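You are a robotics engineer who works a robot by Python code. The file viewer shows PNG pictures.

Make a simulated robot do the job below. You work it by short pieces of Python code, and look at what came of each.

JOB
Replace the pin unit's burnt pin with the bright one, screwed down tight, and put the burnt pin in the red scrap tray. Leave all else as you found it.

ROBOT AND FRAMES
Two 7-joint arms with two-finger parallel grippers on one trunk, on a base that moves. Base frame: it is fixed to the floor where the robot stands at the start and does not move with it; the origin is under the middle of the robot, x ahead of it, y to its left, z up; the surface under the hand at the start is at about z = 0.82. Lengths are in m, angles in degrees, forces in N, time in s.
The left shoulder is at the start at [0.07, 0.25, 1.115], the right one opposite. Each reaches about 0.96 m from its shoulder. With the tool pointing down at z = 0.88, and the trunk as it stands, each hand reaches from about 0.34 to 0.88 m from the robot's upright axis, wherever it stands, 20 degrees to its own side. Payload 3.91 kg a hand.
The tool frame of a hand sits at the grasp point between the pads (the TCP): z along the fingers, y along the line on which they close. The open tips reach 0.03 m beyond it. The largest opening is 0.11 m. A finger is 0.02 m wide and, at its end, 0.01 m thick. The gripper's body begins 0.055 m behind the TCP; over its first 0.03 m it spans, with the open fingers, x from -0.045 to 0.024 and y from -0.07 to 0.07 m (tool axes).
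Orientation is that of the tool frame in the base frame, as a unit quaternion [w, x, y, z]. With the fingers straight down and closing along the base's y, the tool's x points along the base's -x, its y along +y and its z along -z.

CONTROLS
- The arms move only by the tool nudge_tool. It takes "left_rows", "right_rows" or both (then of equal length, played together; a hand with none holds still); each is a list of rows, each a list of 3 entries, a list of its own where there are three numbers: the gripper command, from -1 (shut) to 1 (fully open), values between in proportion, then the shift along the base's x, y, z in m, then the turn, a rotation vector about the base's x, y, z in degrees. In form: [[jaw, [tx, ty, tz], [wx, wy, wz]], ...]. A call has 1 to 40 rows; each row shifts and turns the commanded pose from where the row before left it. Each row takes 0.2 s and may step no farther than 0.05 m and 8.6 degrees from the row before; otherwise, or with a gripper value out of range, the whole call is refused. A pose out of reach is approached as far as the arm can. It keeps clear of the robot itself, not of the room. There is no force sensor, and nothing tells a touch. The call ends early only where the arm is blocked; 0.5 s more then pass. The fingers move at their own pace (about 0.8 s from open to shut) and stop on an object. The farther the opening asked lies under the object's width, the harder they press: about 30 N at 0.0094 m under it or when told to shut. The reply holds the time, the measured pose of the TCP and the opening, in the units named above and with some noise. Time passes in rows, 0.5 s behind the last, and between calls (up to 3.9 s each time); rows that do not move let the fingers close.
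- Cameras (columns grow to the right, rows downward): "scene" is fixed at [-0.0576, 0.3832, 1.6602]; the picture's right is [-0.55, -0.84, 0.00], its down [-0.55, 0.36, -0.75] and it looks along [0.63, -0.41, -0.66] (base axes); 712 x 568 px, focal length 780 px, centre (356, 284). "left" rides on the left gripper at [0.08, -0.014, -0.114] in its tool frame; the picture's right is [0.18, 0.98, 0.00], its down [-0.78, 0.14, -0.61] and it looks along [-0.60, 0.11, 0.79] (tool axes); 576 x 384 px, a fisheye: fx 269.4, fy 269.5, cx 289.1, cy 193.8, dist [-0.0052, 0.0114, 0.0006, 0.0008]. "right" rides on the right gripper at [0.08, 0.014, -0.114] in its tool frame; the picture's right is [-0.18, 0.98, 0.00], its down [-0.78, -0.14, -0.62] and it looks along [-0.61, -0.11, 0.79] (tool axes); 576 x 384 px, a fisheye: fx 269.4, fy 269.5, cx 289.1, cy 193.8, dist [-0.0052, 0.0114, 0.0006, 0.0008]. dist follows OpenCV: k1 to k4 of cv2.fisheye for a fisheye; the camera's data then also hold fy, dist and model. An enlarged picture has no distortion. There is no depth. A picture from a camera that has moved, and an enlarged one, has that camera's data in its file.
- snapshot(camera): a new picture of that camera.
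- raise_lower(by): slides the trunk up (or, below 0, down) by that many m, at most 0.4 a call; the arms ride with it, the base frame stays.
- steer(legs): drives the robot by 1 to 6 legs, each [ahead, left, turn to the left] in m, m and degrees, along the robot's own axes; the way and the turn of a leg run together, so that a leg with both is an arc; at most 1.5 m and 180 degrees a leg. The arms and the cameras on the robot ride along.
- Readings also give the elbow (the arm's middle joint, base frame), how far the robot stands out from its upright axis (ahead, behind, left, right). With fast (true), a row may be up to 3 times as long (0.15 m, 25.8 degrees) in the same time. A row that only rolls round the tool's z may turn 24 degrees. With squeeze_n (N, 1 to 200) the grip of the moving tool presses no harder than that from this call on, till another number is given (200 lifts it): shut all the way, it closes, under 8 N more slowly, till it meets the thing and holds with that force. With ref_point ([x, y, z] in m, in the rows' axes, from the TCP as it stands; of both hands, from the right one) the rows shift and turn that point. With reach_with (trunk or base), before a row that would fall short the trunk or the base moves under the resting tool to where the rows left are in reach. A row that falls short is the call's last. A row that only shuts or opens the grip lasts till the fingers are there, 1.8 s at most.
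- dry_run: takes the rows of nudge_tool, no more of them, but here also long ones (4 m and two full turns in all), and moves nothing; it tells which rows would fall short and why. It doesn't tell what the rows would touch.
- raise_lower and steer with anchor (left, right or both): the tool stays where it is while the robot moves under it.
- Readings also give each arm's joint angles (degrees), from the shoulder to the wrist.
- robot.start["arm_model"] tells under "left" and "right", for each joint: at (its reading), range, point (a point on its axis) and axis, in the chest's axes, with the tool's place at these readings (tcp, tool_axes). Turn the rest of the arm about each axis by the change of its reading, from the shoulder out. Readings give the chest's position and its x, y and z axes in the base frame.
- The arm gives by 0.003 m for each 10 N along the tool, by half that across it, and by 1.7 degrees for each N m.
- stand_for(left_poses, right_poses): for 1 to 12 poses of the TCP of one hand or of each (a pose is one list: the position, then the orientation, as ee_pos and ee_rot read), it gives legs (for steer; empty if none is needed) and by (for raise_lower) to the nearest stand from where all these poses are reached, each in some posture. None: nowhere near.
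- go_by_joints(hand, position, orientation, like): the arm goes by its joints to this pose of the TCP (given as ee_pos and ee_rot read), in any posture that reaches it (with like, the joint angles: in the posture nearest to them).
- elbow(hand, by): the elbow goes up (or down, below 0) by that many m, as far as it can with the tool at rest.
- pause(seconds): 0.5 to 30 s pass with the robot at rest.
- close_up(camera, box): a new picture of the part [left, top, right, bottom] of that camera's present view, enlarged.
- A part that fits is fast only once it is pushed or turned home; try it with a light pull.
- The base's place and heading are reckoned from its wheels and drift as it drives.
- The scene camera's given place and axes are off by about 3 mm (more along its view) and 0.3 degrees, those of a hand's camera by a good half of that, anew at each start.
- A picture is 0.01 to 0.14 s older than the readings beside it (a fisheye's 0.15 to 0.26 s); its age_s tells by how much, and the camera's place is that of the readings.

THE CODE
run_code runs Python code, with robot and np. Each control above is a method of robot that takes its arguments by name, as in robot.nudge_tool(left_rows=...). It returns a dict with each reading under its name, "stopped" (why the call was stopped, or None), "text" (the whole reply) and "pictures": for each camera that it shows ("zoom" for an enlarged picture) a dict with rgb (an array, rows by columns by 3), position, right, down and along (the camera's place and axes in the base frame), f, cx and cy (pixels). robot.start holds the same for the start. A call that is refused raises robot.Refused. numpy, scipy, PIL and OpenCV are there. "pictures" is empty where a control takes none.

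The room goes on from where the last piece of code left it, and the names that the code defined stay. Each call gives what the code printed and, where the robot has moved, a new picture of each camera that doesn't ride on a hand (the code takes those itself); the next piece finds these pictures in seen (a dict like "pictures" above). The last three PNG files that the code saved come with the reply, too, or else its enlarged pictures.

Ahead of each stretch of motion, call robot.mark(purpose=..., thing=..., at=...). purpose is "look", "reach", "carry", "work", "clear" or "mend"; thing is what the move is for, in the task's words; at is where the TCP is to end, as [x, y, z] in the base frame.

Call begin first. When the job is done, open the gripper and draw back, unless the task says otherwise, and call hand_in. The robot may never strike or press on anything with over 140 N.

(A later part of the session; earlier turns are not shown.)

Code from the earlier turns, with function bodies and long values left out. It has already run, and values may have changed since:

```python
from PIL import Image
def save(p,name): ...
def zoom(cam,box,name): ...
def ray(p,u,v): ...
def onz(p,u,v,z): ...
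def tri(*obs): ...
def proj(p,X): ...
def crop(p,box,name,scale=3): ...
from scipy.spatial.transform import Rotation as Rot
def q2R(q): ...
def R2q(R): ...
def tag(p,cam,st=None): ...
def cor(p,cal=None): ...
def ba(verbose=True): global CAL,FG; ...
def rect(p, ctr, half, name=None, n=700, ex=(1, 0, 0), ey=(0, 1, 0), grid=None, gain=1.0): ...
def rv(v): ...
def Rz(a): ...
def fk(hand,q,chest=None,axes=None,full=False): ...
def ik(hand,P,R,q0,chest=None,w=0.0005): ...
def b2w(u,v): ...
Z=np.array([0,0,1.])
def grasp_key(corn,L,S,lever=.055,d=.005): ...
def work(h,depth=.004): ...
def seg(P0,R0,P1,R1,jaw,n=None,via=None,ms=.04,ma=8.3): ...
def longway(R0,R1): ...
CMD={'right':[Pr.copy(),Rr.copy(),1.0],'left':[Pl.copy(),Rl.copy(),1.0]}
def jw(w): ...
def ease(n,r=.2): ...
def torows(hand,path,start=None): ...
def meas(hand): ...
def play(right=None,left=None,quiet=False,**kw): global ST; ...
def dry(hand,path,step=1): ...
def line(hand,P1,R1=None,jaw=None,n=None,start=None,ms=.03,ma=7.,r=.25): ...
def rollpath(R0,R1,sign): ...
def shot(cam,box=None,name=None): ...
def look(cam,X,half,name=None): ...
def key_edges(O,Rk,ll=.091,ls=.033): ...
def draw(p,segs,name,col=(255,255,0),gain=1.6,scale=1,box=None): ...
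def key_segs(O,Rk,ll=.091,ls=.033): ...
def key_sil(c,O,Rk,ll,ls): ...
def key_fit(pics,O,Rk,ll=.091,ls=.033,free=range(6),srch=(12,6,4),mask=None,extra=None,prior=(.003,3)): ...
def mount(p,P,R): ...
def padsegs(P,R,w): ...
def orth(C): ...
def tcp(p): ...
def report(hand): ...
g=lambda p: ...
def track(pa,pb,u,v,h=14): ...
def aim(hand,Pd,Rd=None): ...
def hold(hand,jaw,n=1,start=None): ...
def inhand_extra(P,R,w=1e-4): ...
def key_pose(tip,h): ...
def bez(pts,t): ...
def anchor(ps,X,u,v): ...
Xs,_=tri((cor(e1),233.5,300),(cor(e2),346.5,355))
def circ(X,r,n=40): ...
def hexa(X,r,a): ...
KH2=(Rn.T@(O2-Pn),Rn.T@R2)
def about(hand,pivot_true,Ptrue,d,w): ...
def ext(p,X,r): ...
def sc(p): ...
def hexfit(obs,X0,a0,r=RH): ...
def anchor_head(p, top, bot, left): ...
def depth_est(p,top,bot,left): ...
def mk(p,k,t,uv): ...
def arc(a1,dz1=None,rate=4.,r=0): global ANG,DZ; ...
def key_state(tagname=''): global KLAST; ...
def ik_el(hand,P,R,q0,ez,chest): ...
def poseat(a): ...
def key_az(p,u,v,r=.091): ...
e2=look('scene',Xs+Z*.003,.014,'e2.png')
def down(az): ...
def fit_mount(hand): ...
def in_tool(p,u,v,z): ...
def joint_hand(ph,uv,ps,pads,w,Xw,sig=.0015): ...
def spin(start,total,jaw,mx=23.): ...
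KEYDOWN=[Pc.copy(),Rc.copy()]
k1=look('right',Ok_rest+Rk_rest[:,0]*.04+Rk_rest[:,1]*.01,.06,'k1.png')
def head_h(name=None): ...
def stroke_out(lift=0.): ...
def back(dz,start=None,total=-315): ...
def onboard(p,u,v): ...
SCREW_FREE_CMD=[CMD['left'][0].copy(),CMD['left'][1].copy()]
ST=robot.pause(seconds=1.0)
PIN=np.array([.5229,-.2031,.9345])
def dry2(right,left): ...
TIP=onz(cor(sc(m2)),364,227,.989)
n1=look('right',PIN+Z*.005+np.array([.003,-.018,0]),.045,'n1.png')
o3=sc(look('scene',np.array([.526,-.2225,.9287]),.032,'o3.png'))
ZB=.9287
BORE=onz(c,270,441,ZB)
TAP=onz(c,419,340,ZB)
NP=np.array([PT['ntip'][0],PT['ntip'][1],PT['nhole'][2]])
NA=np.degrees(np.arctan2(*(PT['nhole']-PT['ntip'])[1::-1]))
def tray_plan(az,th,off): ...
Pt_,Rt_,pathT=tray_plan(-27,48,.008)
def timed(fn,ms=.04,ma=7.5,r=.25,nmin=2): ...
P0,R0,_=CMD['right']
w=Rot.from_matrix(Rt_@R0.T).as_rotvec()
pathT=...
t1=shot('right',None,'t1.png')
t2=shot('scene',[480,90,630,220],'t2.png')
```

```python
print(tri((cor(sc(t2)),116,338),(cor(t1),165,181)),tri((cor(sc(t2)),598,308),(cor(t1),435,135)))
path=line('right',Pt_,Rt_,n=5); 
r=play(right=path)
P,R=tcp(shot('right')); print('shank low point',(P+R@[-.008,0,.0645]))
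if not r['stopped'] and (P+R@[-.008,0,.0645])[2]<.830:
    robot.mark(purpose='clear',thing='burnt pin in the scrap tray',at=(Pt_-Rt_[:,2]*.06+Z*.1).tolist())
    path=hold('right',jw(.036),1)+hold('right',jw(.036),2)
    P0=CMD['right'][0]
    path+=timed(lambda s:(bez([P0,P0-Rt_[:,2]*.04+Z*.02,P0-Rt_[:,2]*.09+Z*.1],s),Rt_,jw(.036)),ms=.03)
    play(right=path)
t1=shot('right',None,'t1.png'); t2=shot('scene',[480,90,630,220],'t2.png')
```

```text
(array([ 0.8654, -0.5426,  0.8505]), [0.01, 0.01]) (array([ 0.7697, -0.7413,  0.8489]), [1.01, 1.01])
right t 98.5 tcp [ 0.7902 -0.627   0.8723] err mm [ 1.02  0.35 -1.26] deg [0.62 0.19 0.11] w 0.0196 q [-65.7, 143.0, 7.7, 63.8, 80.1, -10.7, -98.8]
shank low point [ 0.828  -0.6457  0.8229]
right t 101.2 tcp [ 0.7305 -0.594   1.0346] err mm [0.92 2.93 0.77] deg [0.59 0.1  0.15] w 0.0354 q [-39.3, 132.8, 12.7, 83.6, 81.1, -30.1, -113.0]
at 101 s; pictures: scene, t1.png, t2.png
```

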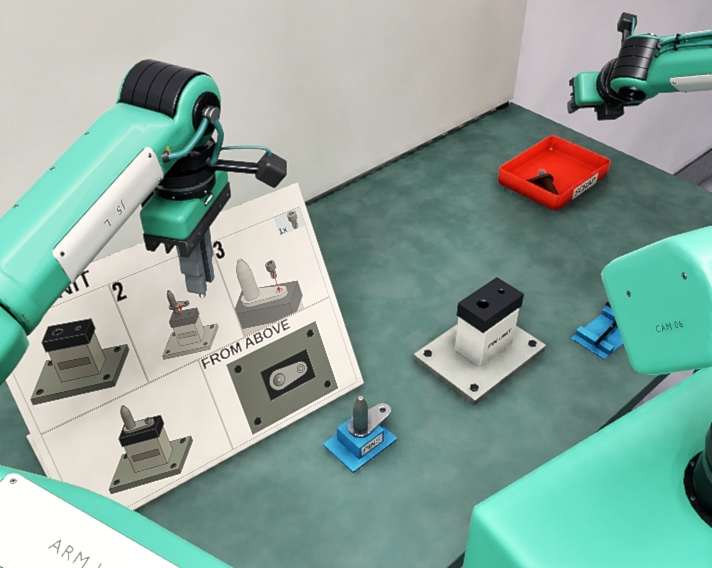

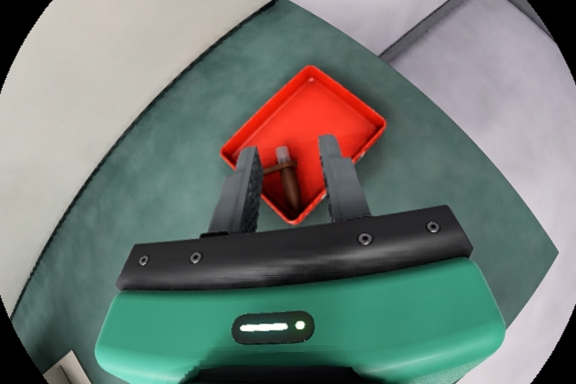

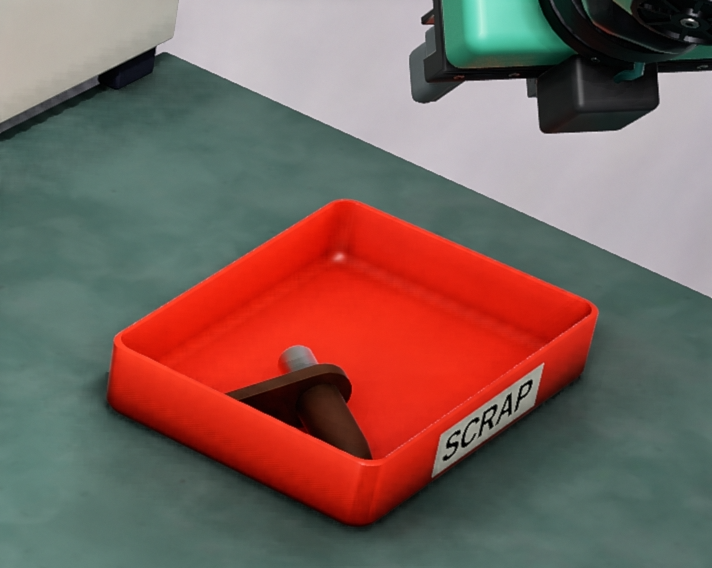

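```python
q=np.array(ST['right_joint angles']); ch=np.array(ST['chest position'])
Pw_=np.array([.49,-.27,1.08]); Rw_=down(NA); P0=CMD['right'][0]
for ez in(1.0,1.08,1.15,1.22,1.3):
    qe,e=ik_el('right',Pw_,Rw_,[80,40,-80,115,100,-90,-30],ez,ch); 
    pts=np.array([fk('right',q+(qe-q)*t,ch)[0] for t in np.linspace(0,1,11)]); d=(Pw_-P0)/np.linalg.norm(Pw_-P0)
    dev=np.linalg.norm((pts-P0)-np.outer((pts-P0)@d,d),axis=1)
    print(ez,qe.round(),round(e,3),'dev',dev.max().round(3),'zmin',pts[:,2].min().round(3),pts[5])
```

```text
1.0 [  66.   39.  -30.  115.   89. -137.  -34.] 0.0 dev 0.23 zmin 0.928 [ 0.5019 -0.603   0.9331]
1.08 [  80.   50.  -51.  115.   97. -120.  -35.] 0.0 dev 0.229 zmin 0.942 [ 0.5062 -0.6128  0.9478]
1.15 [  97.   56.  -73.  115.  103. -108.  -38.] 0.0 dev 0.239 zmin 0.943 [ 0.5065 -0.6195  0.9488]
1.22 [117.  57. -98. 115. 109. -97. -41.] 0.0 dev 0.251 zmin 0.935 [ 0.5096 -0.6158  0.9367]
1.3 [ 137.   52. -124.  115.  117.  -84.  -47.] 0.0 dev 0.266 zmin 0.911 [ 0.5251 -0.5876  0.9113]
at 101 s; pictures: none, as the robot has not moved
```

```python
robot.mark(purpose='reach',thing='bright pin',at=(NP+Z*.038).tolist())
try:
    r=robot.go_by_joints(hand='right',position=Pw_.tolist(),orientation=[float(x) for x in R2q(Rw_)],like=[97,56,-73,115,103,-108,-38])
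    ST=r; CMD['right']=[Pw_.copy(),Rw_.copy(),CMD['right'][2]]; print(r['text']); report('right')
except robot.Refused as e: print('refused',e)
```

```text
time_s: 107.9
left_ee_pos: [0.5847, 0.1706, 1.1251]
left_ee_rot: [-0.002, -0.357, 0.934, 0.002]
left_grip_width: 0.0106
left_joint angles: [109.5, 36.6, -87.5, 94.3, -73.1, 102.7, -78.2]
left_elbow: [0.3818, 0.4721, 1.2294]
right_ee_pos: [0.4901, -0.2698, 1.0796]
right_ee_rot: [0.0, 0.766, -0.643, 0.0]
right_grip_width: 0.0354
right_joint angles: [99.4, 56.5, -76.7, 116.0, 104.2, -106.4, -37.9]
right_elbow: [0.3026, -0.5723, 1.1643]
trunk travel left (down, up): [-0.55, 0.39]
robot x, y, heading: [0.0011, 0.0022, -0.2]
stands out: [0.64, 0.29, 0.545, 0.65]
chest position: [0.0039, -0.0009, 1.1188]
chest axes: [[1.0, 0.0, -0.0038], [0.0, 1.0, 0.0005], [0.0038, -0.0005, 1.0]]
right t 107.9 tcp [ 0.4897 -0.2701  1.0782] err mm [-0.33 -0.09 -1.78] deg [-0.05  0.03  0.24] w 0.0354 q [99.4, 56.5, -76.7, 116.0, 104.2, -106.4, -37.9]
at 108 s; pictures: scene
```

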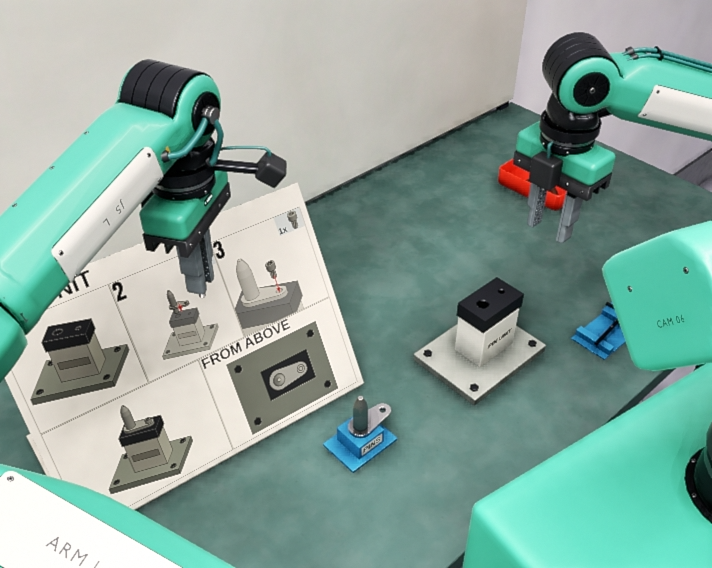

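```python
P0,R0,_=CMD['right']; Pe=np.array([NP[0],NP[1],.953])
path=timed(lambda s:(bez([P0,P0+[0,.15,-.02],Pe+[0,-.02,.06],Pe],s),R0,jw(.036)),r=.3); path+=hold('right',jw(.036),2,path[-1])
t=robot.dry_run(right_rows=torows('right',path+[(NP+Z*.038,R0,0)]))['text']; print(t)
if 'every row' in t:
    play(right=path)
    m1=look('right',NP+Z*.02+np.array([.003,-.015,0]),.05,'m1.png')
    m2=look('scene',NP+Z*.04,.06,'m2.png')
```

```text
every row is in reach
right t 111.3 tcp [0.4867 0.024  0.951 ] err mm [ 0.42  1.06 -2.03] deg [-0.09 -0.12  0.26] w 0.0354 q [93.0, 16.8, -88.6, 106.1, 93.1, -91.5, -10.6]
at 111 s; pictures: scene, m1.png, m2.png
```

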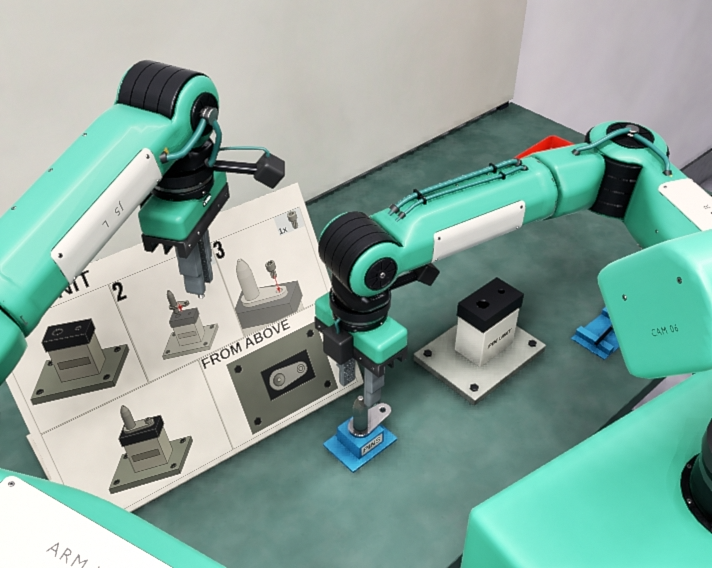

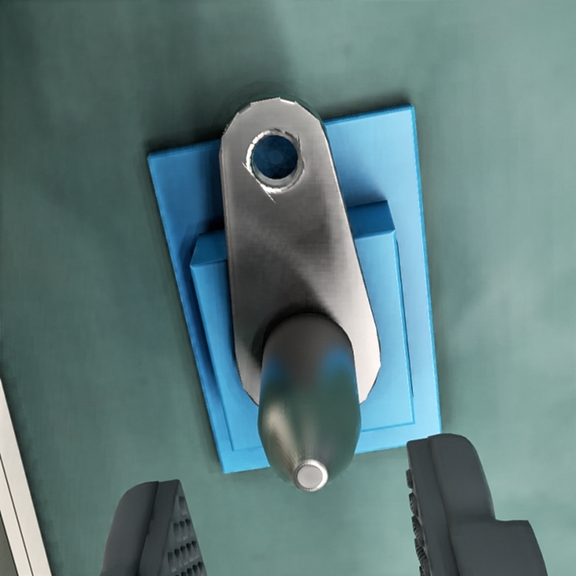

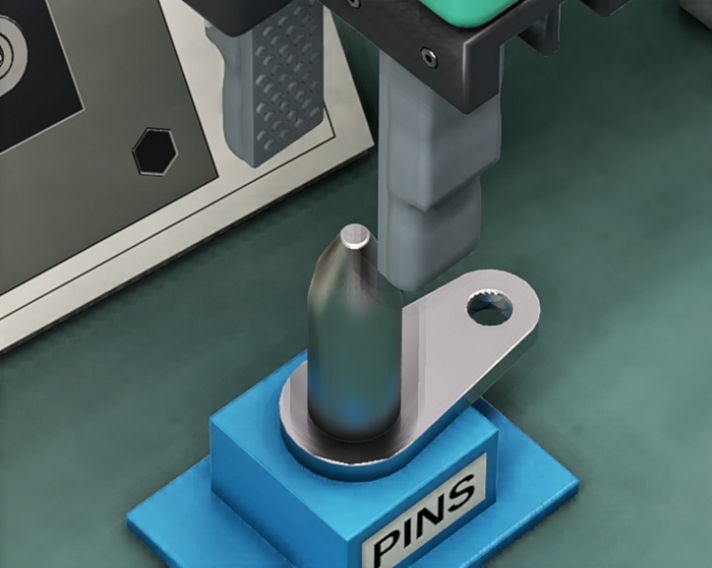

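```python
print(tri((cor(m1),310,475),(cor(sc(m2)),355,236)),tri((cor(m1),275,160),(cor(sc(m2)),490,307)))
zt=.9095
NT=onz(cor(sc(m2)),355,236,zt); NH=onz(cor(sc(m2)),490,307,zt-.0545); print(NT,NH,np.linalg.norm((NT-NH)[:2]),np.degrees(np.arctan2(*(NH-NT)[1::-1])))
Pt,Rt=joint_hand(m1,[310,475],m2,[(-1,-1,254,167),(1,-1,322,121),(-1,1,379,270)],.0354,NT)
print('pin tip in tool',Rt.T@(NT-Pt)*1000,'world',(NT-Pt)*1000)
a=in_tool(m1,310,475,zt); b=in_tool(m1,275,160,zt-.0545); print(a,b,np.degrees(np.arctan2(b[1]-a[1],b[0]-a[0])))
```

```text
(array([0.4857, 0.0231, 0.9097]), [0.23, 0.23]) (array([ 0.4922, -0.0164,  0.8551]), [0.17, 0.17])
[0.486  0.0231 0.9095] [ 0.4924 -0.0163  0.855 ] 0.03994428109967473 -80.78655592053605
hand offset [ 0.451  -0.3317  0.6678] res [ 0.3 -0.2  0.4 -0.7  0.7 -1.1  0.1 -0.5 -1.7 -0.2  0.7]
pin tip in tool [ 0.2661  1.3529 42.1356] world [ -1.1961  -0.5662 -42.1374]
[ 0.6681  1.4919 41.4683] [40.6122  1.9906 96.0456] 0.7152850463986895
at 111 s; pictures: none, as the robot has not moved
```

```python
Pd=np.array([NT[0],NT[1],.8928]); Pc=CMD['right'][0]+(Pd-Pt); Rc=rv([0,0,-.6])@CMD['right'][1]
robot.mark(purpose='reach',thing='bright pin',at=Pd.tolist())
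path=line('right',Pc,Rc,jw(.032),n=6); path+=hold('right',jw(.032),1,path[-1])+hold('right',-1,1,path[-1])
play(right=path)
n3=look('right',NH*[1,1,1]+np.array([-.003,.018,.005]),.045,'n3.png')
n4=look('scene',NH+np.array([-.003,.018,.01]),.05,'n4.png')
```

```text
right t 113.2 tcp [0.4868 0.0231 0.8927] err mm [ 1.66  0.66 -1.48] deg [-0.22  0.13 -0.16] w 0.0195 q [88.2, 16.9, -92.0, 106.3, 87.6, -88.2, -9.6]
at 113 s; pictures: scene, n3.png, n4.png
```

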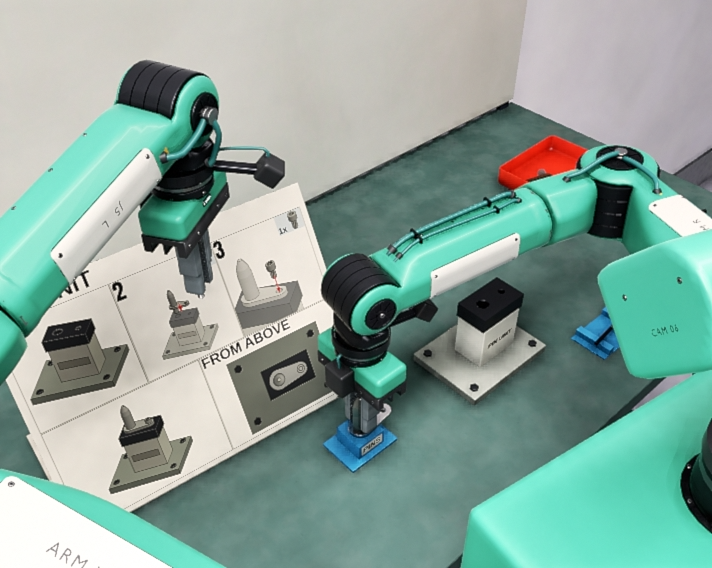

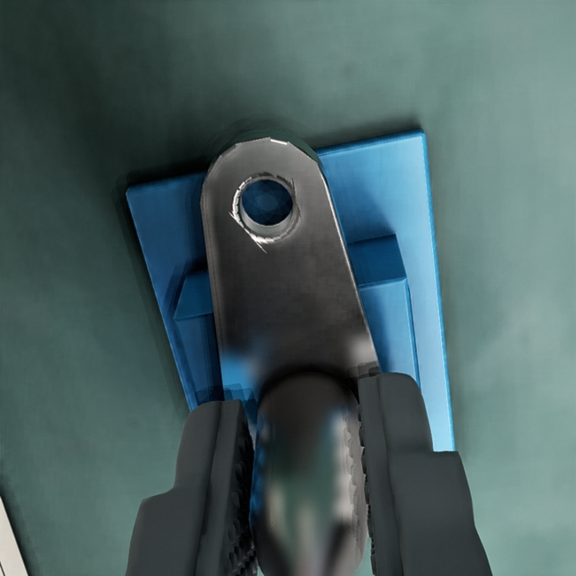

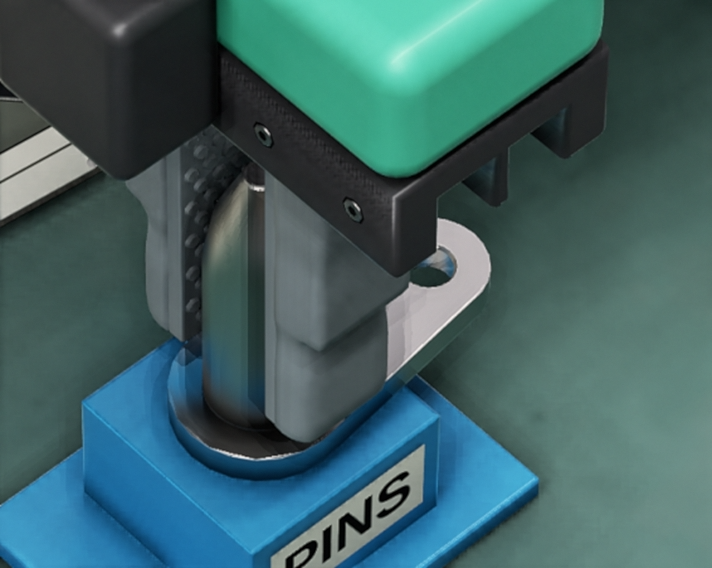

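```python
Pn,Rn=tcp(n3); print('hole in tool',in_tool(n3,265,207,.855),'burnt',in_tool(n1,266,172,.9347))
FAZ=np.degrees(np.arctan2(*(TAP-BORE)[1::-1])); print(FAZ)
P0,R0,_=CMD['right']; Pe=P0+np.r_[(BORE-NT)[:2],ZB+.006-.855+.026]; Re=Rz(FAZ-(-80.7))@R0; print(Pe)
path=line('right',P0+Z*.028,n=5,r=0); P1=path[-1][0]
path+=timed(lambda s:(bez([P1,P1+[0,0,.11],P1+[.005,-.03,.13],Pe+[0,0,.05],Pe+Z*.025,Pe],s),Rz((FAZ+80.7)*s)@R0,-1),ms=.03,r=.3)
path+=hold('right',-1,2,path[-1])
for p,r,j in path[4::2]: print(p)
t=robot.dry_run(right_rows=torows('right',path))['text']; print(t)
if 'every row' in t:
    robot.mark(purpose='carry',thing='bright pin into the pin unit',at=[BORE[0],BORE[1],.9725])
    play(right=path)
    o4=look('right',PIN+Z*.02+np.array([.003,-.018,0]),.045,'o4.png')
    o5=sc(look('scene',np.array([.526,-.2225,.94]),.04,'o5.png'))
```

```text
hole in tool [39.2623 -0.2379 37.8217] burnt [41.0501 -0.5177 38.5293]
-81.07059773321403
[ 0.5218 -0.2038  0.9999]
[0.4851 0.0224 0.9222]
[0.4853 0.0211 0.952 ]
[0.4882 0.0036 1.0005]
[ 0.4967 -0.0488  1.0311]
[ 0.5066 -0.1098  1.0386]
[ 0.5161 -0.1687  1.0325]
[ 0.5215 -0.2022  1.0118]
[ 0.5218 -0.2038  0.9999]
every row is in reach
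right t 118.0 tcp [ 0.523  -0.2036  0.9995] err mm [ 1.19  0.21 -0.33] deg [-0.19  0.24  0.3 ] w 0.0195 q [93.9, 47.4, -83.2, 113.4, 96.2, -97.9, -32.4]
at 118 s; pictures: scene, o4.png, o5.png
```

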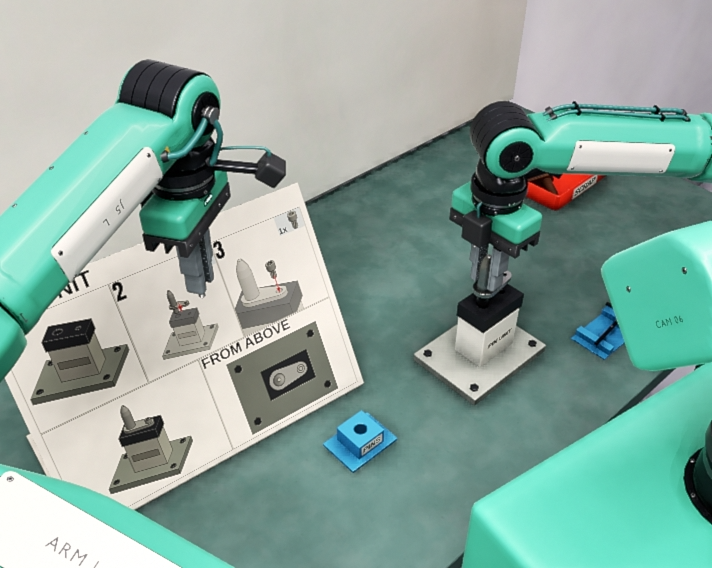

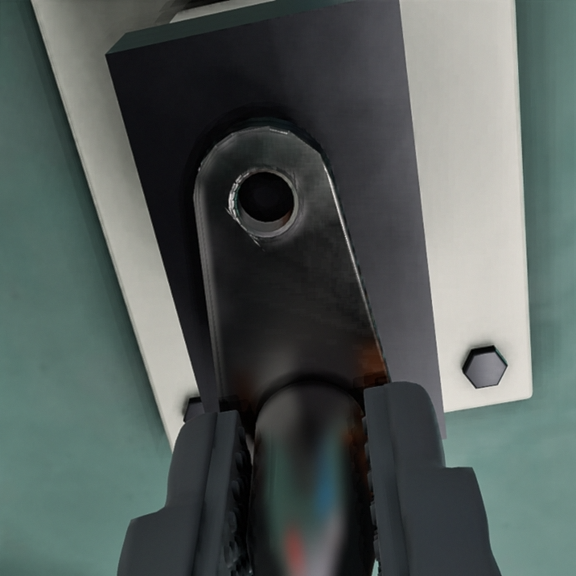

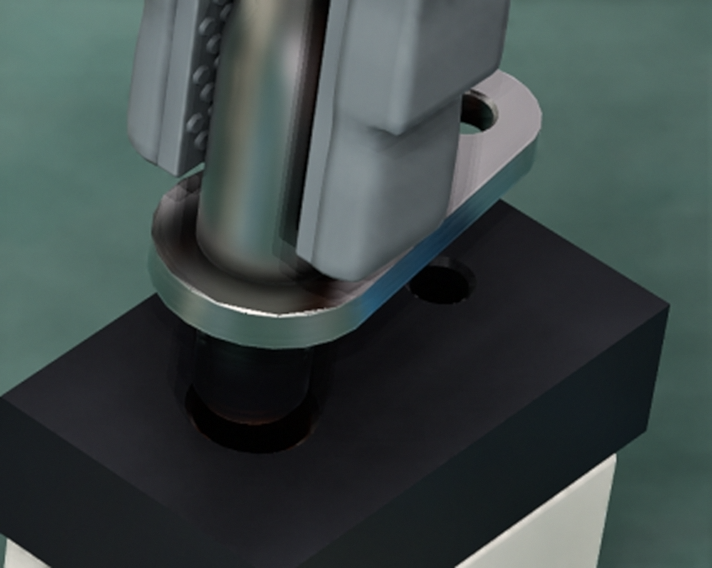

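```python
c=cor(o3); BORE=onz(c,237.5,363,ZB); TAP=onz(c,474,202,ZB); BKB=onz(cor(sc(m2 if 0 else o5)),500,199,ZB); BKR=onz(cor(o5),669,304,ZB); print(BORE,TAP,BKB,BKR)
n1a,=anchor([n1],BKB,87,65); print('check burnt hole',(onz(cor(n1a),266,172,ZB+.006)-TAP)*1000)
o4a,=anchor([o4],BKB,107,55)
Xh,e=tri((cor(o4a),264.5,202),(cor(o5),467,112)); print('hole',(Xh-TAP)*1000,e)
def pin_segs(B,az,h):
    u=np.array([np.cos(np.radians(az)),np.sin(np.radians(az)),0]); T=B+Z*(h+.006)
    return [circ(T,.015),circ(T-Z*.006,.015),circ(T,.010),circ(T+u*.04,.0053),circ(T+u*.04,.011),circ(T-Z*.025,.008),circ(T-Z*.026,.007)]
h=Xh[2]-ZB-.006
draw(o5,pin_segs(BORE,FAZ,h)+[circ(BORE,.009)],'a.png',scale=2,box=(100,50,600,480),gain=2)
draw(o4a,pin_segs(BORE,FAZ,h),'b.png',scale=2,box=(90,30,460,480),gain=2)
```

```text
[ 0.5226 -0.203   0.9287] [ 0.5288 -0.2423  0.9287] [ 0.5367 -0.2606  0.9287] [ 0.5074 -0.2657  0.9287]
anchor shift [-18.5064  -0.8041  -4.4514]
check burnt hole [-18.6106  -3.5619   6.    ]
anchor shift [-18.8888  -2.3073  -3.8463]
hole [-11.9544   0.8676  35.322 ] [8.36, 8.36]
at 118 s; pictures: a.png, b.png
```

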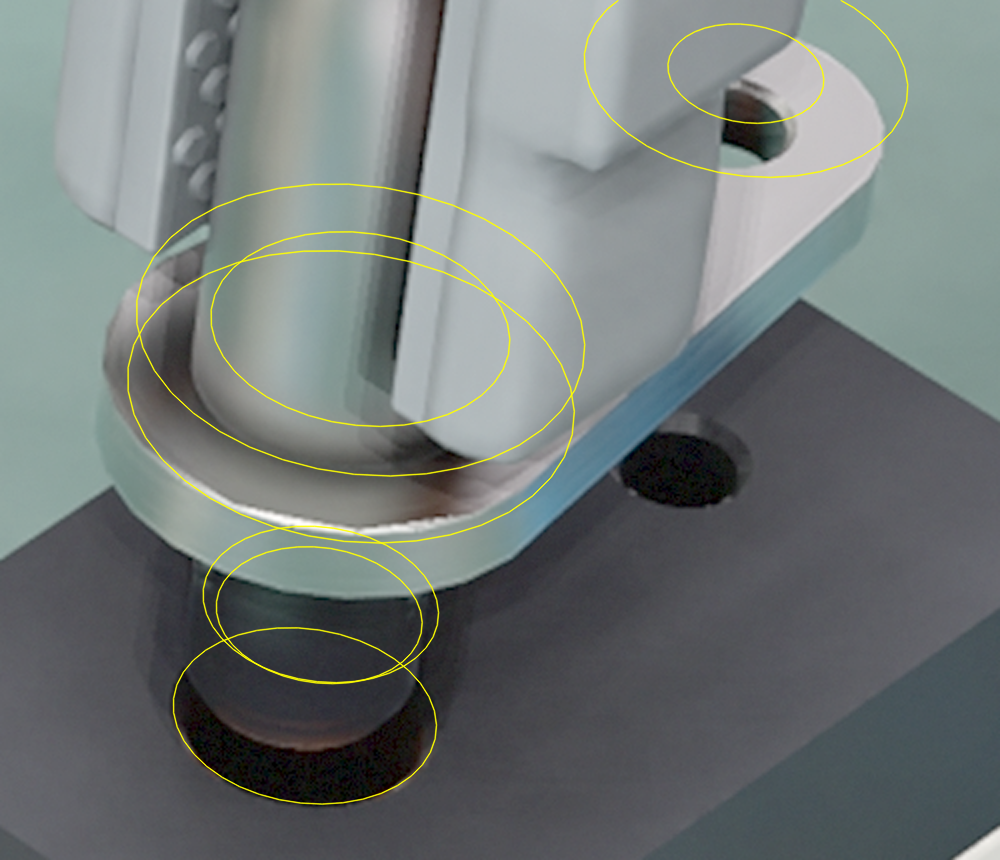

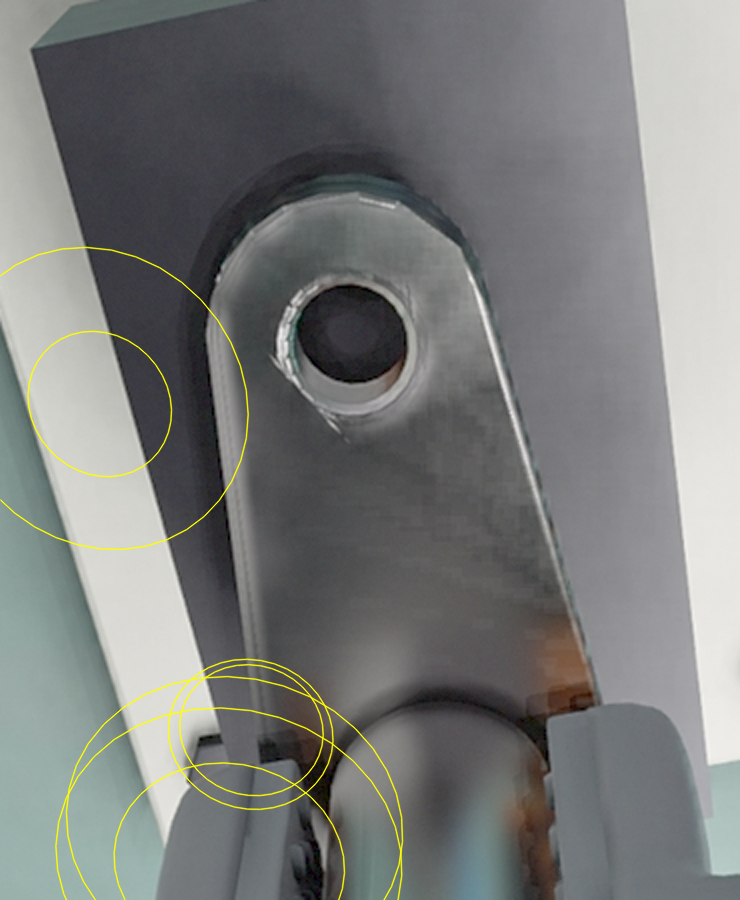

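```python
BKB=onz(cor(sc(e2)),259,194,ZB); print(BKB)
n1a,=anchor([n1],BKB,87,65); print('check burnt hole',(onz(cor(n1a),266,172,ZB+.006)-TAP)*1000)
o4a,=anchor([o4],BKB,107,55)
Xh,e=tri((cor(o4a),264.5,202),(cor(o5),462,113)); print('hole',(Xh-TAP)*1000,e)
h=Xh[2]-ZB-.006
draw(o5,pin_segs(BORE,FAZ,h)+[circ(BORE,.009)],'a.png',scale=2,box=(100,50,600,480),gain=2)
draw(o4a,pin_segs(BORE,FAZ,h),'b.png',scale=2,box=(90,30,460,480),gain=2)
draw(n1a,pin_segs(BORE,FAZ,0),'c.png',scale=2,box=(70,30,460,480),gain=2)
```

```text
[ 0.5564 -0.2577  0.9287]
anchor shift [0.0849 1.3646 0.2463]
check burnt hole [ 0.2748 -0.1089  6.    ]
anchor shift [0.0798 0.072  0.0254]
hole [ 0.4517  0.5744 30.5694] [0.1, 0.1]
at 118 s; pictures: a.png, b.png, c.png
```

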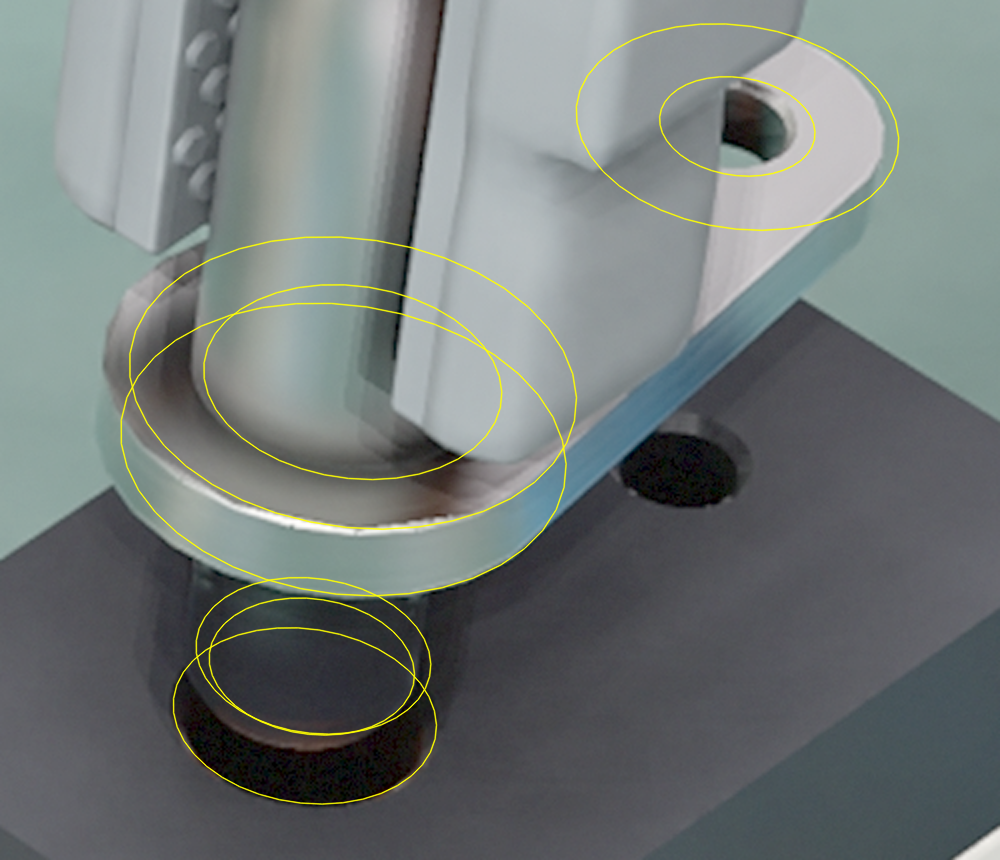

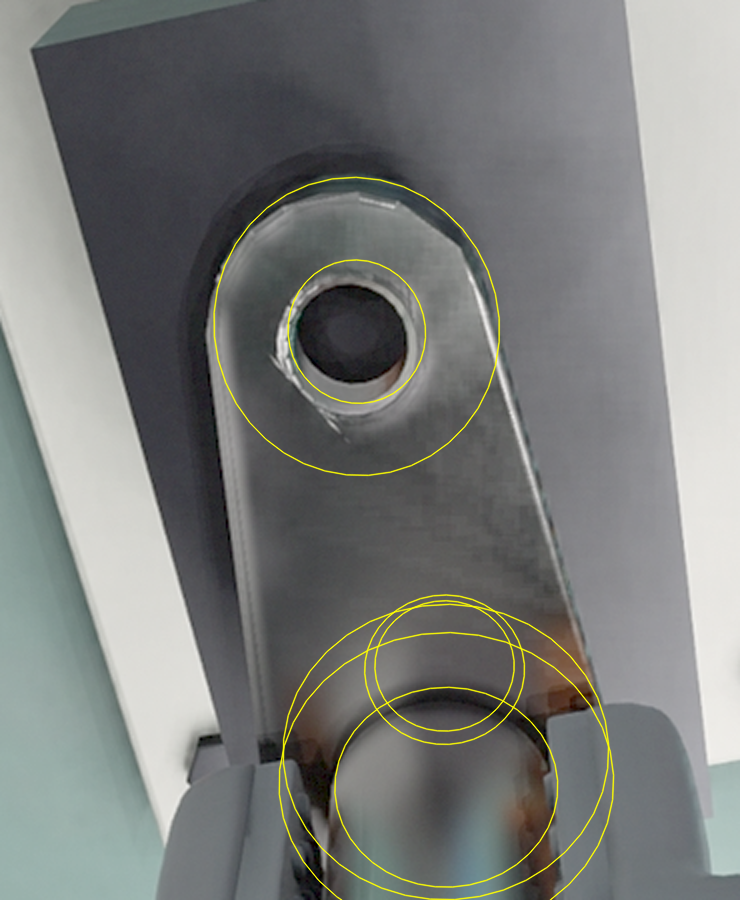

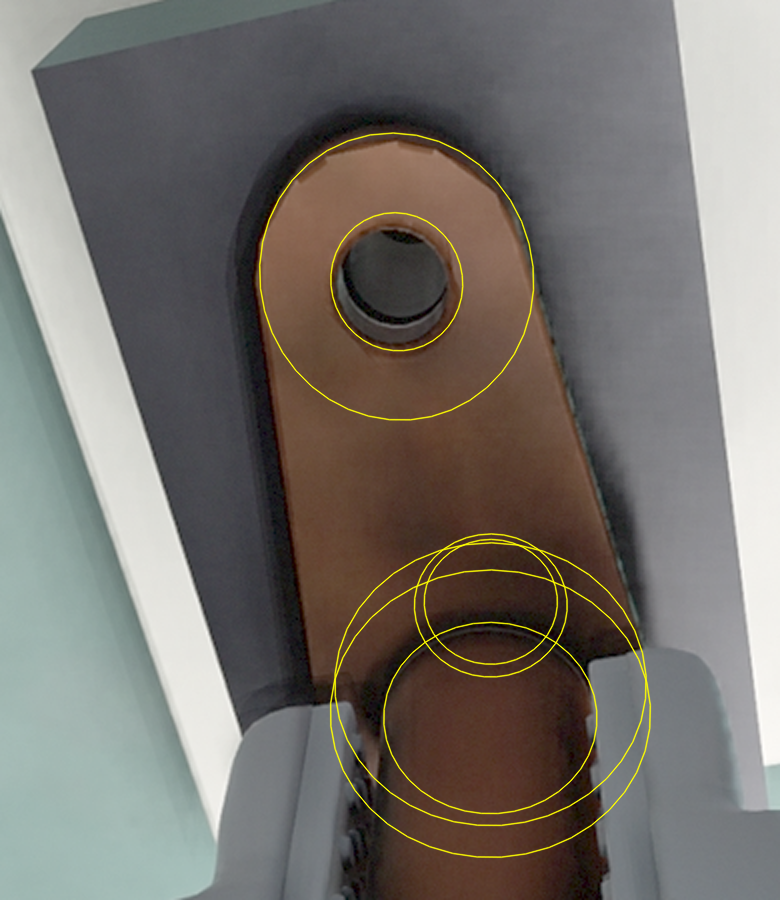

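```python
Pc=CMD['right'][0]+np.array([-.00035,-.0006,-.002]); Rc=Rz(-.3)@CMD['right'][1]
path=line('right',Pc,Rc,n=1); path+=line('right',Pc-Z*.009,Rc,n=4,start=path[-1],r=0)
play(right=path)
o6=sc(look('scene',np.array([.526,-.2225,.94]),.04,'o6.png'))
dz=tcp(shot('right'))[0][2]-.9995; print('went down',dz)
if dz<-.008:
    play(right=line('right',Pc-Z*.020,Rc,n=4,r=0))
o7=look('right',PIN+Z*.005+np.array([.003,-.018,0]),.045,'o7.png')
o8=sc(look('scene',np.array([.526,-.2225,.94]),.04,'o8.png'))
```

```text
right t 119.3 tcp [ 0.5222 -0.2039  0.9876] err mm [ 0.76  0.49 -1.31] deg [-0.24  0.03 -0.05] w 0.0195 q [92.9, 47.6, -83.7, 113.9, 94.9, -97.1, -31.8]
went down -0.011942962507051957
right t 120.4 tcp [ 0.5235 -0.204   0.9767] err mm [ 2.12  0.36 -1.16] deg [-0.21  0.28 -0.03] w 0.0195 q [91.8, 47.7, -84.1, 113.9, 94.0, -96.4, -32.0]
at 120 s; pictures: scene, o6.png, o7.png, o8.png
```

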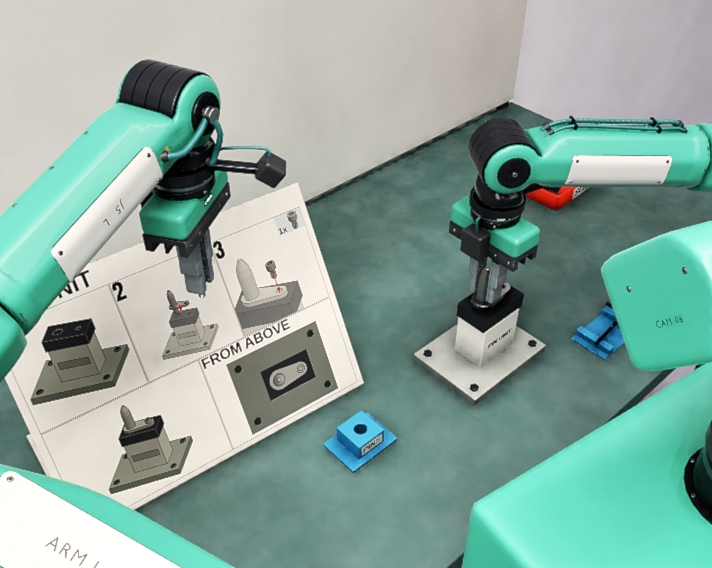

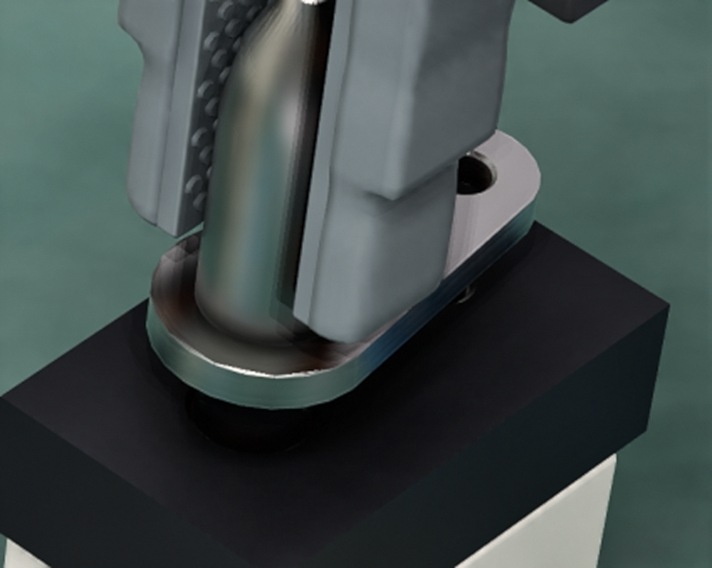

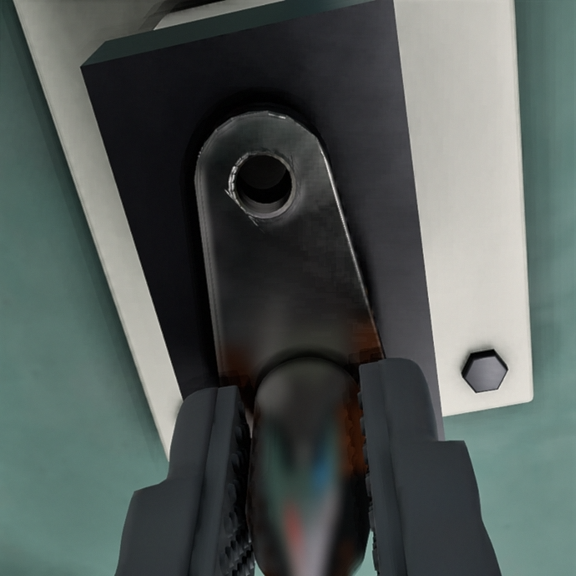

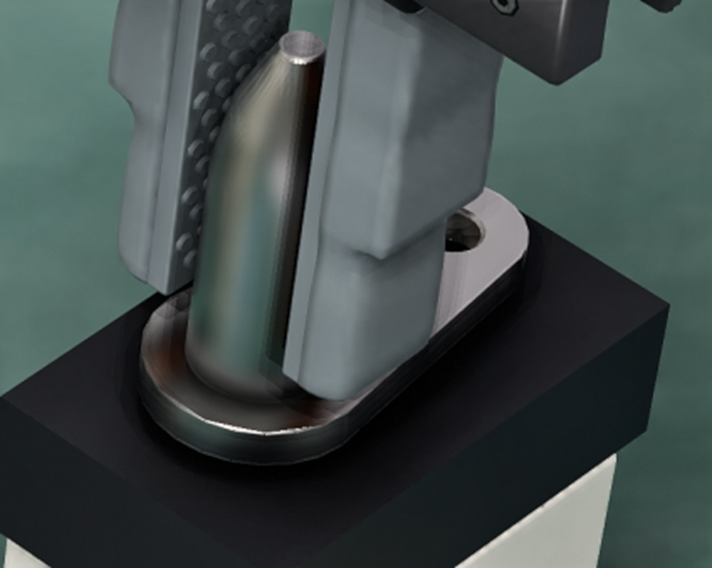

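```python
o7a,=anchor([o7],BKB,81,67)
hh=[(round(h*1000,1),proj(cor(o8),TIP+Z*h).round(1)) for h in(0,.001,.002,.003,.004)]; print(hh,'tip seen at (302,47)')
uF=np.array([np.cos(np.radians(FAZ)),np.sin(np.radians(FAZ)),0]); vF=np.cross(Z,uF)
for h in(.002,.003):
    d=onz(cor(o7a),262,184,ZB+.006+h)-TAP; print(h,'along',d@uF*1000,'across',d@vF*1000)
d=onz(cor(n1a),266,174,ZB+.006)-TAP; print('burnt along',d@uF*1000,'across',d@vF*1000)
o9=look('right',TAP+Z*.006,.012,'o9.png')
im=(255*(np.asarray(o9['rgb'])/255.)**(1/2.2)).astype('uint8'); Image.fromarray(im).save('a.png')
```

```text
anchor shift [-0.8214  0.9644 -0.0209]
[(0, array([301.4,  68. ])), (1.0, array([302.2,  62.2])), (2.0, array([303. ,  56.4])), (3.0, array([303.9,  50.6])), (4.0, array([304.7,  44.8]))] tip seen at (302,47)
0.002 along -0.8469544626073401 across 0.09249832911959525
0.003 along -0.5787444721817342 across -0.00042594524635397195
burnt along -0.15020421879090942 across 0.32249919209315614
at 120 s; pictures: o9.png, a.png
```

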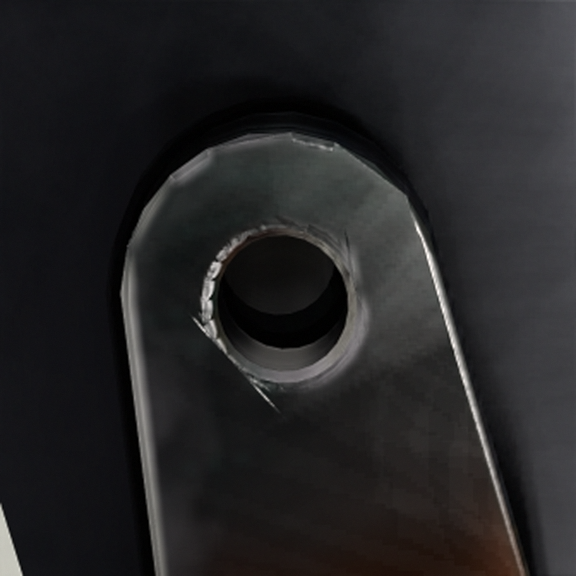

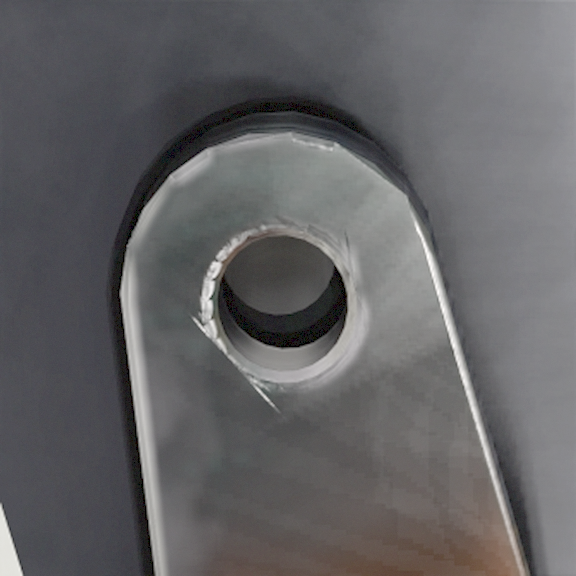

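```python
play(right=line('right',CMD['right'][0]-Z*.0048,n=3,r=0))
o8=sc(look('scene',np.array([.526,-.2225,.94]),.04,'o8.png'))
o9=look('right',TAP+Z*.006,.012,'o9.png')
im=(255*(np.asarray(o9['rgb'])/255.)**(1/2.2)).astype('uint8'); Image.fromarray(im).save('a.png')
```

```text
right t 121.2 tcp [ 0.5225 -0.2046  0.9727] err mm [ 1.07 -0.23 -0.35] deg [-0.2   0.07 -0.04] w 0.0195 q [91.4, 47.9, -84.2, 114.3, 93.4, -96.0, -31.9]
at 121 s; pictures: scene, o8.png, o9.png, a.png
```

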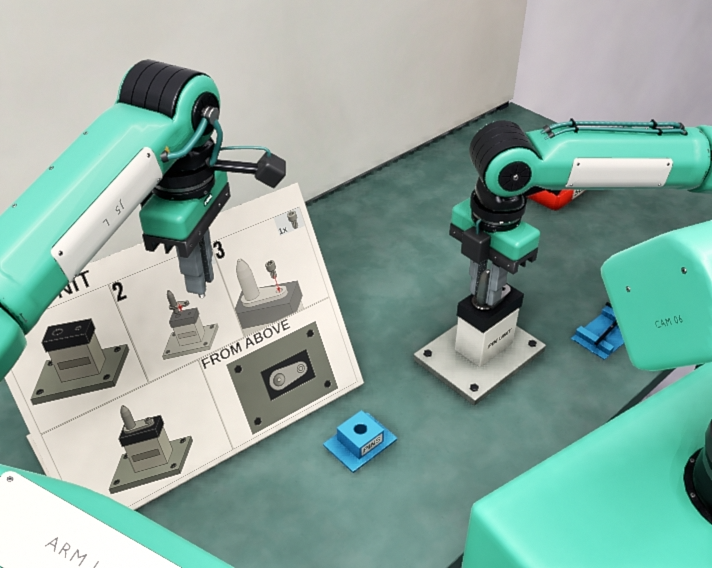

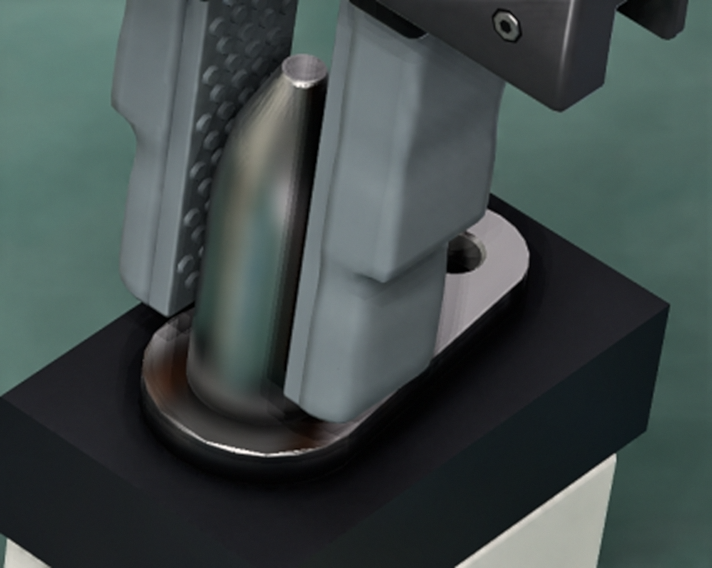

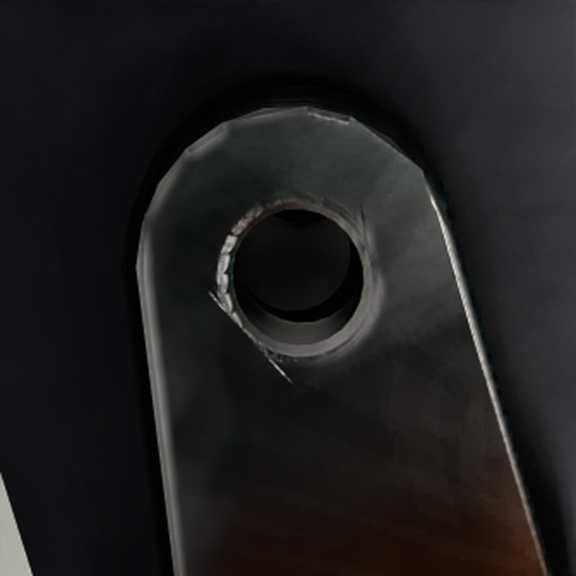

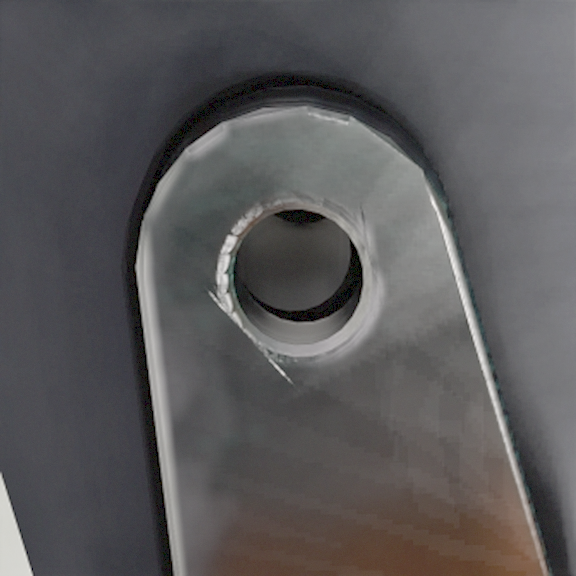

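```python
k1a=k1  # last view of the key on its rest
Rc=Rz(.45)@CMD['right'][1]; P0=CMD['right'][0]
pathR=[(P0,Rc,-1),(P0,Rc,-1),(P0,Rc,jw(.034))]
rel=list(pathR)
Pe=KEYDOWN[0]-KEYDOWN[1][:,2]*.04+Z*.002; Re=KEYDOWN[1]; w=Rot.from_matrix(Re@Rc.T).as_rotvec()
up=line('right',P0+Z*.055,Rc,jw(.034),n=4,start=pathR[-1],r=.3); P1=up[-1][0]
pathR=up+timed(lambda s:(bez([P1,P1+[0,-.01,.04],Pe+[0,.02,.15],Pe-Re[:,2]*.03,Pe],s),Rot.from_rotvec(w*np.clip(s*1.3-.1,0,1)).as_matrix()@Rc,jw(.034-.014*np.clip(s*2-.6,0,1))),ms=.03,r=.3)
for p,r,j in pathR[::2]: print(p)
def coarse(P0,R0,P1,R1,sign,n=6):
    f,a=rollpath(R0,R1,sign); return [(bez([P0,P0+[.01,0,.17],P1+[-.01,-.08,.04],P1],t),f(t),-1) for t in np.linspace(0,1,n+1)[1:]]
KH=KH2
for sign in(1,-1):
    Pw,Rw=key_pose(Xs,75)
    ext_=pathR[::2]+[(KEYDOWN[0],Re,0)]+coarse(KEYDOWN[0],Re,Pw,Rw,sign,12)+[key_pose(Xs,h)+(-1,) for h in(65,55,45,35,25,15,5)]
    print(sign,len(ext_)); dry('right',ext_)
```

```text
[ 0.5214 -0.2044  0.9833]
[ 0.5214 -0.2044  1.0178]
[ 0.5188 -0.2111  1.037 ]
[ 0.5003 -0.2455  1.0436]
[ 0.4717 -0.2952  1.0323]
[ 0.4444 -0.3425  1.0059]
[ 0.4223 -0.382   0.9656]
[ 0.4128 -0.404   0.921 ]
[ 0.4168 -0.4074  0.8928]
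1 29
every row is in reach
-1 29
every row is in reach
at 121 s; pictures: scene
```

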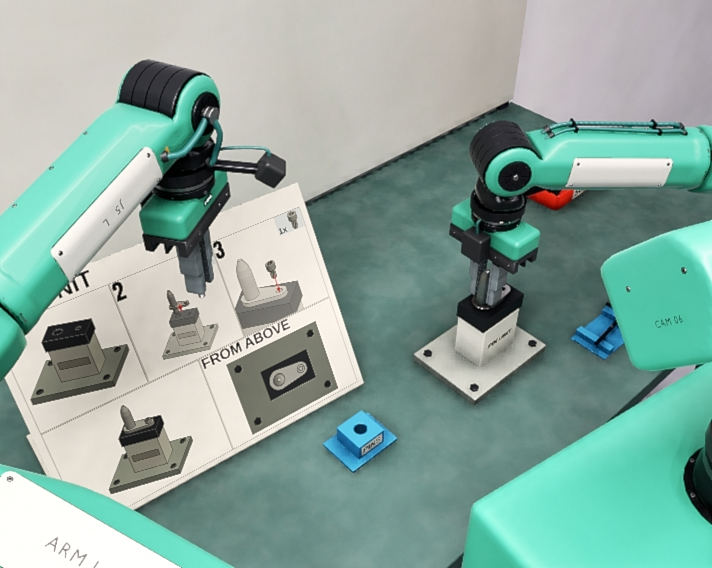

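```python
robot.mark(purpose='clear',thing='bright pin, seated in the unit',at=(P0+Z*.055).tolist())
play(right=rel)
PL0,RL0,_=CMD['left']; PeL=np.array([SCREW_FREE_CMD[0][0],SCREW_FREE_CMD[0][1],.9905])
pathL=hold('left',-1,6)+timed(lambda s:(bez([PL0,PL0+[-.04,-.2,0],PeL+[0,0,.14],PeL+[0,0,.11],PeL],s),Rz(80*min(1,s*1.4))@RL0,-1),ms=.035,r=.3)
pathL+=hold('left',-1,2,pathL[-1])
for i in range(0,len(pathL),2): print(pathL[i][0],pathR[min(i,len(pathR)-1)][0])
if dry2(pathR,pathL):
    robot.mark(purpose='carry',thing='screw into the flag hole (left hand), while the right hand goes to the hex key',at=PeL.tolist())
    play(right=pathR,left=pathL)
    g1=look('left',TAP+Z*.016,.024,'g1.png')
    g2=sc(look('scene',TAP+Z*.018,.03,'g2.png'))
```

```text
right t 122.0 tcp [ 0.5216 -0.2031  0.9729] err mm [ 0.15  1.25 -0.16] deg [-0.21 -0.03 -0.2 ] w 0.0348 q [91.4, 47.8, -84.2, 114.3, 93.4, -95.9, -32.0]
[0.585 0.17  1.125] [ 0.5214 -0.2044  0.9833]
[0.585 0.17  1.125] [ 0.5214 -0.2044  1.0178]
[0.585 0.17  1.125] [ 0.5188 -0.2111  1.037 ]
[0.5825 0.1571 1.125 ] [ 0.5003 -0.2455  1.0436]
[0.5752 0.1179 1.1251] [ 0.4717 -0.2952  1.0323]
[0.5657 0.061  1.1252] [ 0.4444 -0.3425  1.0059]
[ 0.5553 -0.0103  1.1247] [ 0.4223 -0.382   0.9656]
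[ 0.546  -0.0826  1.1223] [ 0.4128 -0.404   0.921 ]
[ 0.538  -0.153   1.1147] [ 0.4168 -0.4074  0.8928]
[ 0.533  -0.2038  1.0989] [ 0.4168 -0.4074  0.8928]
[ 0.5303 -0.2336  1.0689] [ 0.4168 -0.4074  0.8928]
[ 0.5296 -0.2426  1.0213] [ 0.4168 -0.4074  0.8928]
[ 0.5296 -0.243   0.9905] [ 0.4168 -0.4074  0.8928]
[ 0.5296 -0.243   0.9905] [ 0.4168 -0.4074  0.8928]
every row is in reach
right t 128.5 tcp [ 0.4185 -0.4061  0.8909] err mm [ 1.68  1.25 -1.81] deg [ 0.3   0.2  -0.13] w 0.0202 q [78.3, 98.4, -90.4, 137.9, 66.8, -54.0, -58.4]
left t 128.5 tcp [ 0.5292 -0.2399  0.9906] err mm [-0.35  3.11  0.14] deg [-0.12  0.13  0.02] w 0.0106 q [106.5, -16.4, -100.4, 64.5, -69.0, 83.6, 20.4]
at 128 s; pictures: scene, g1.png, g2.png
```

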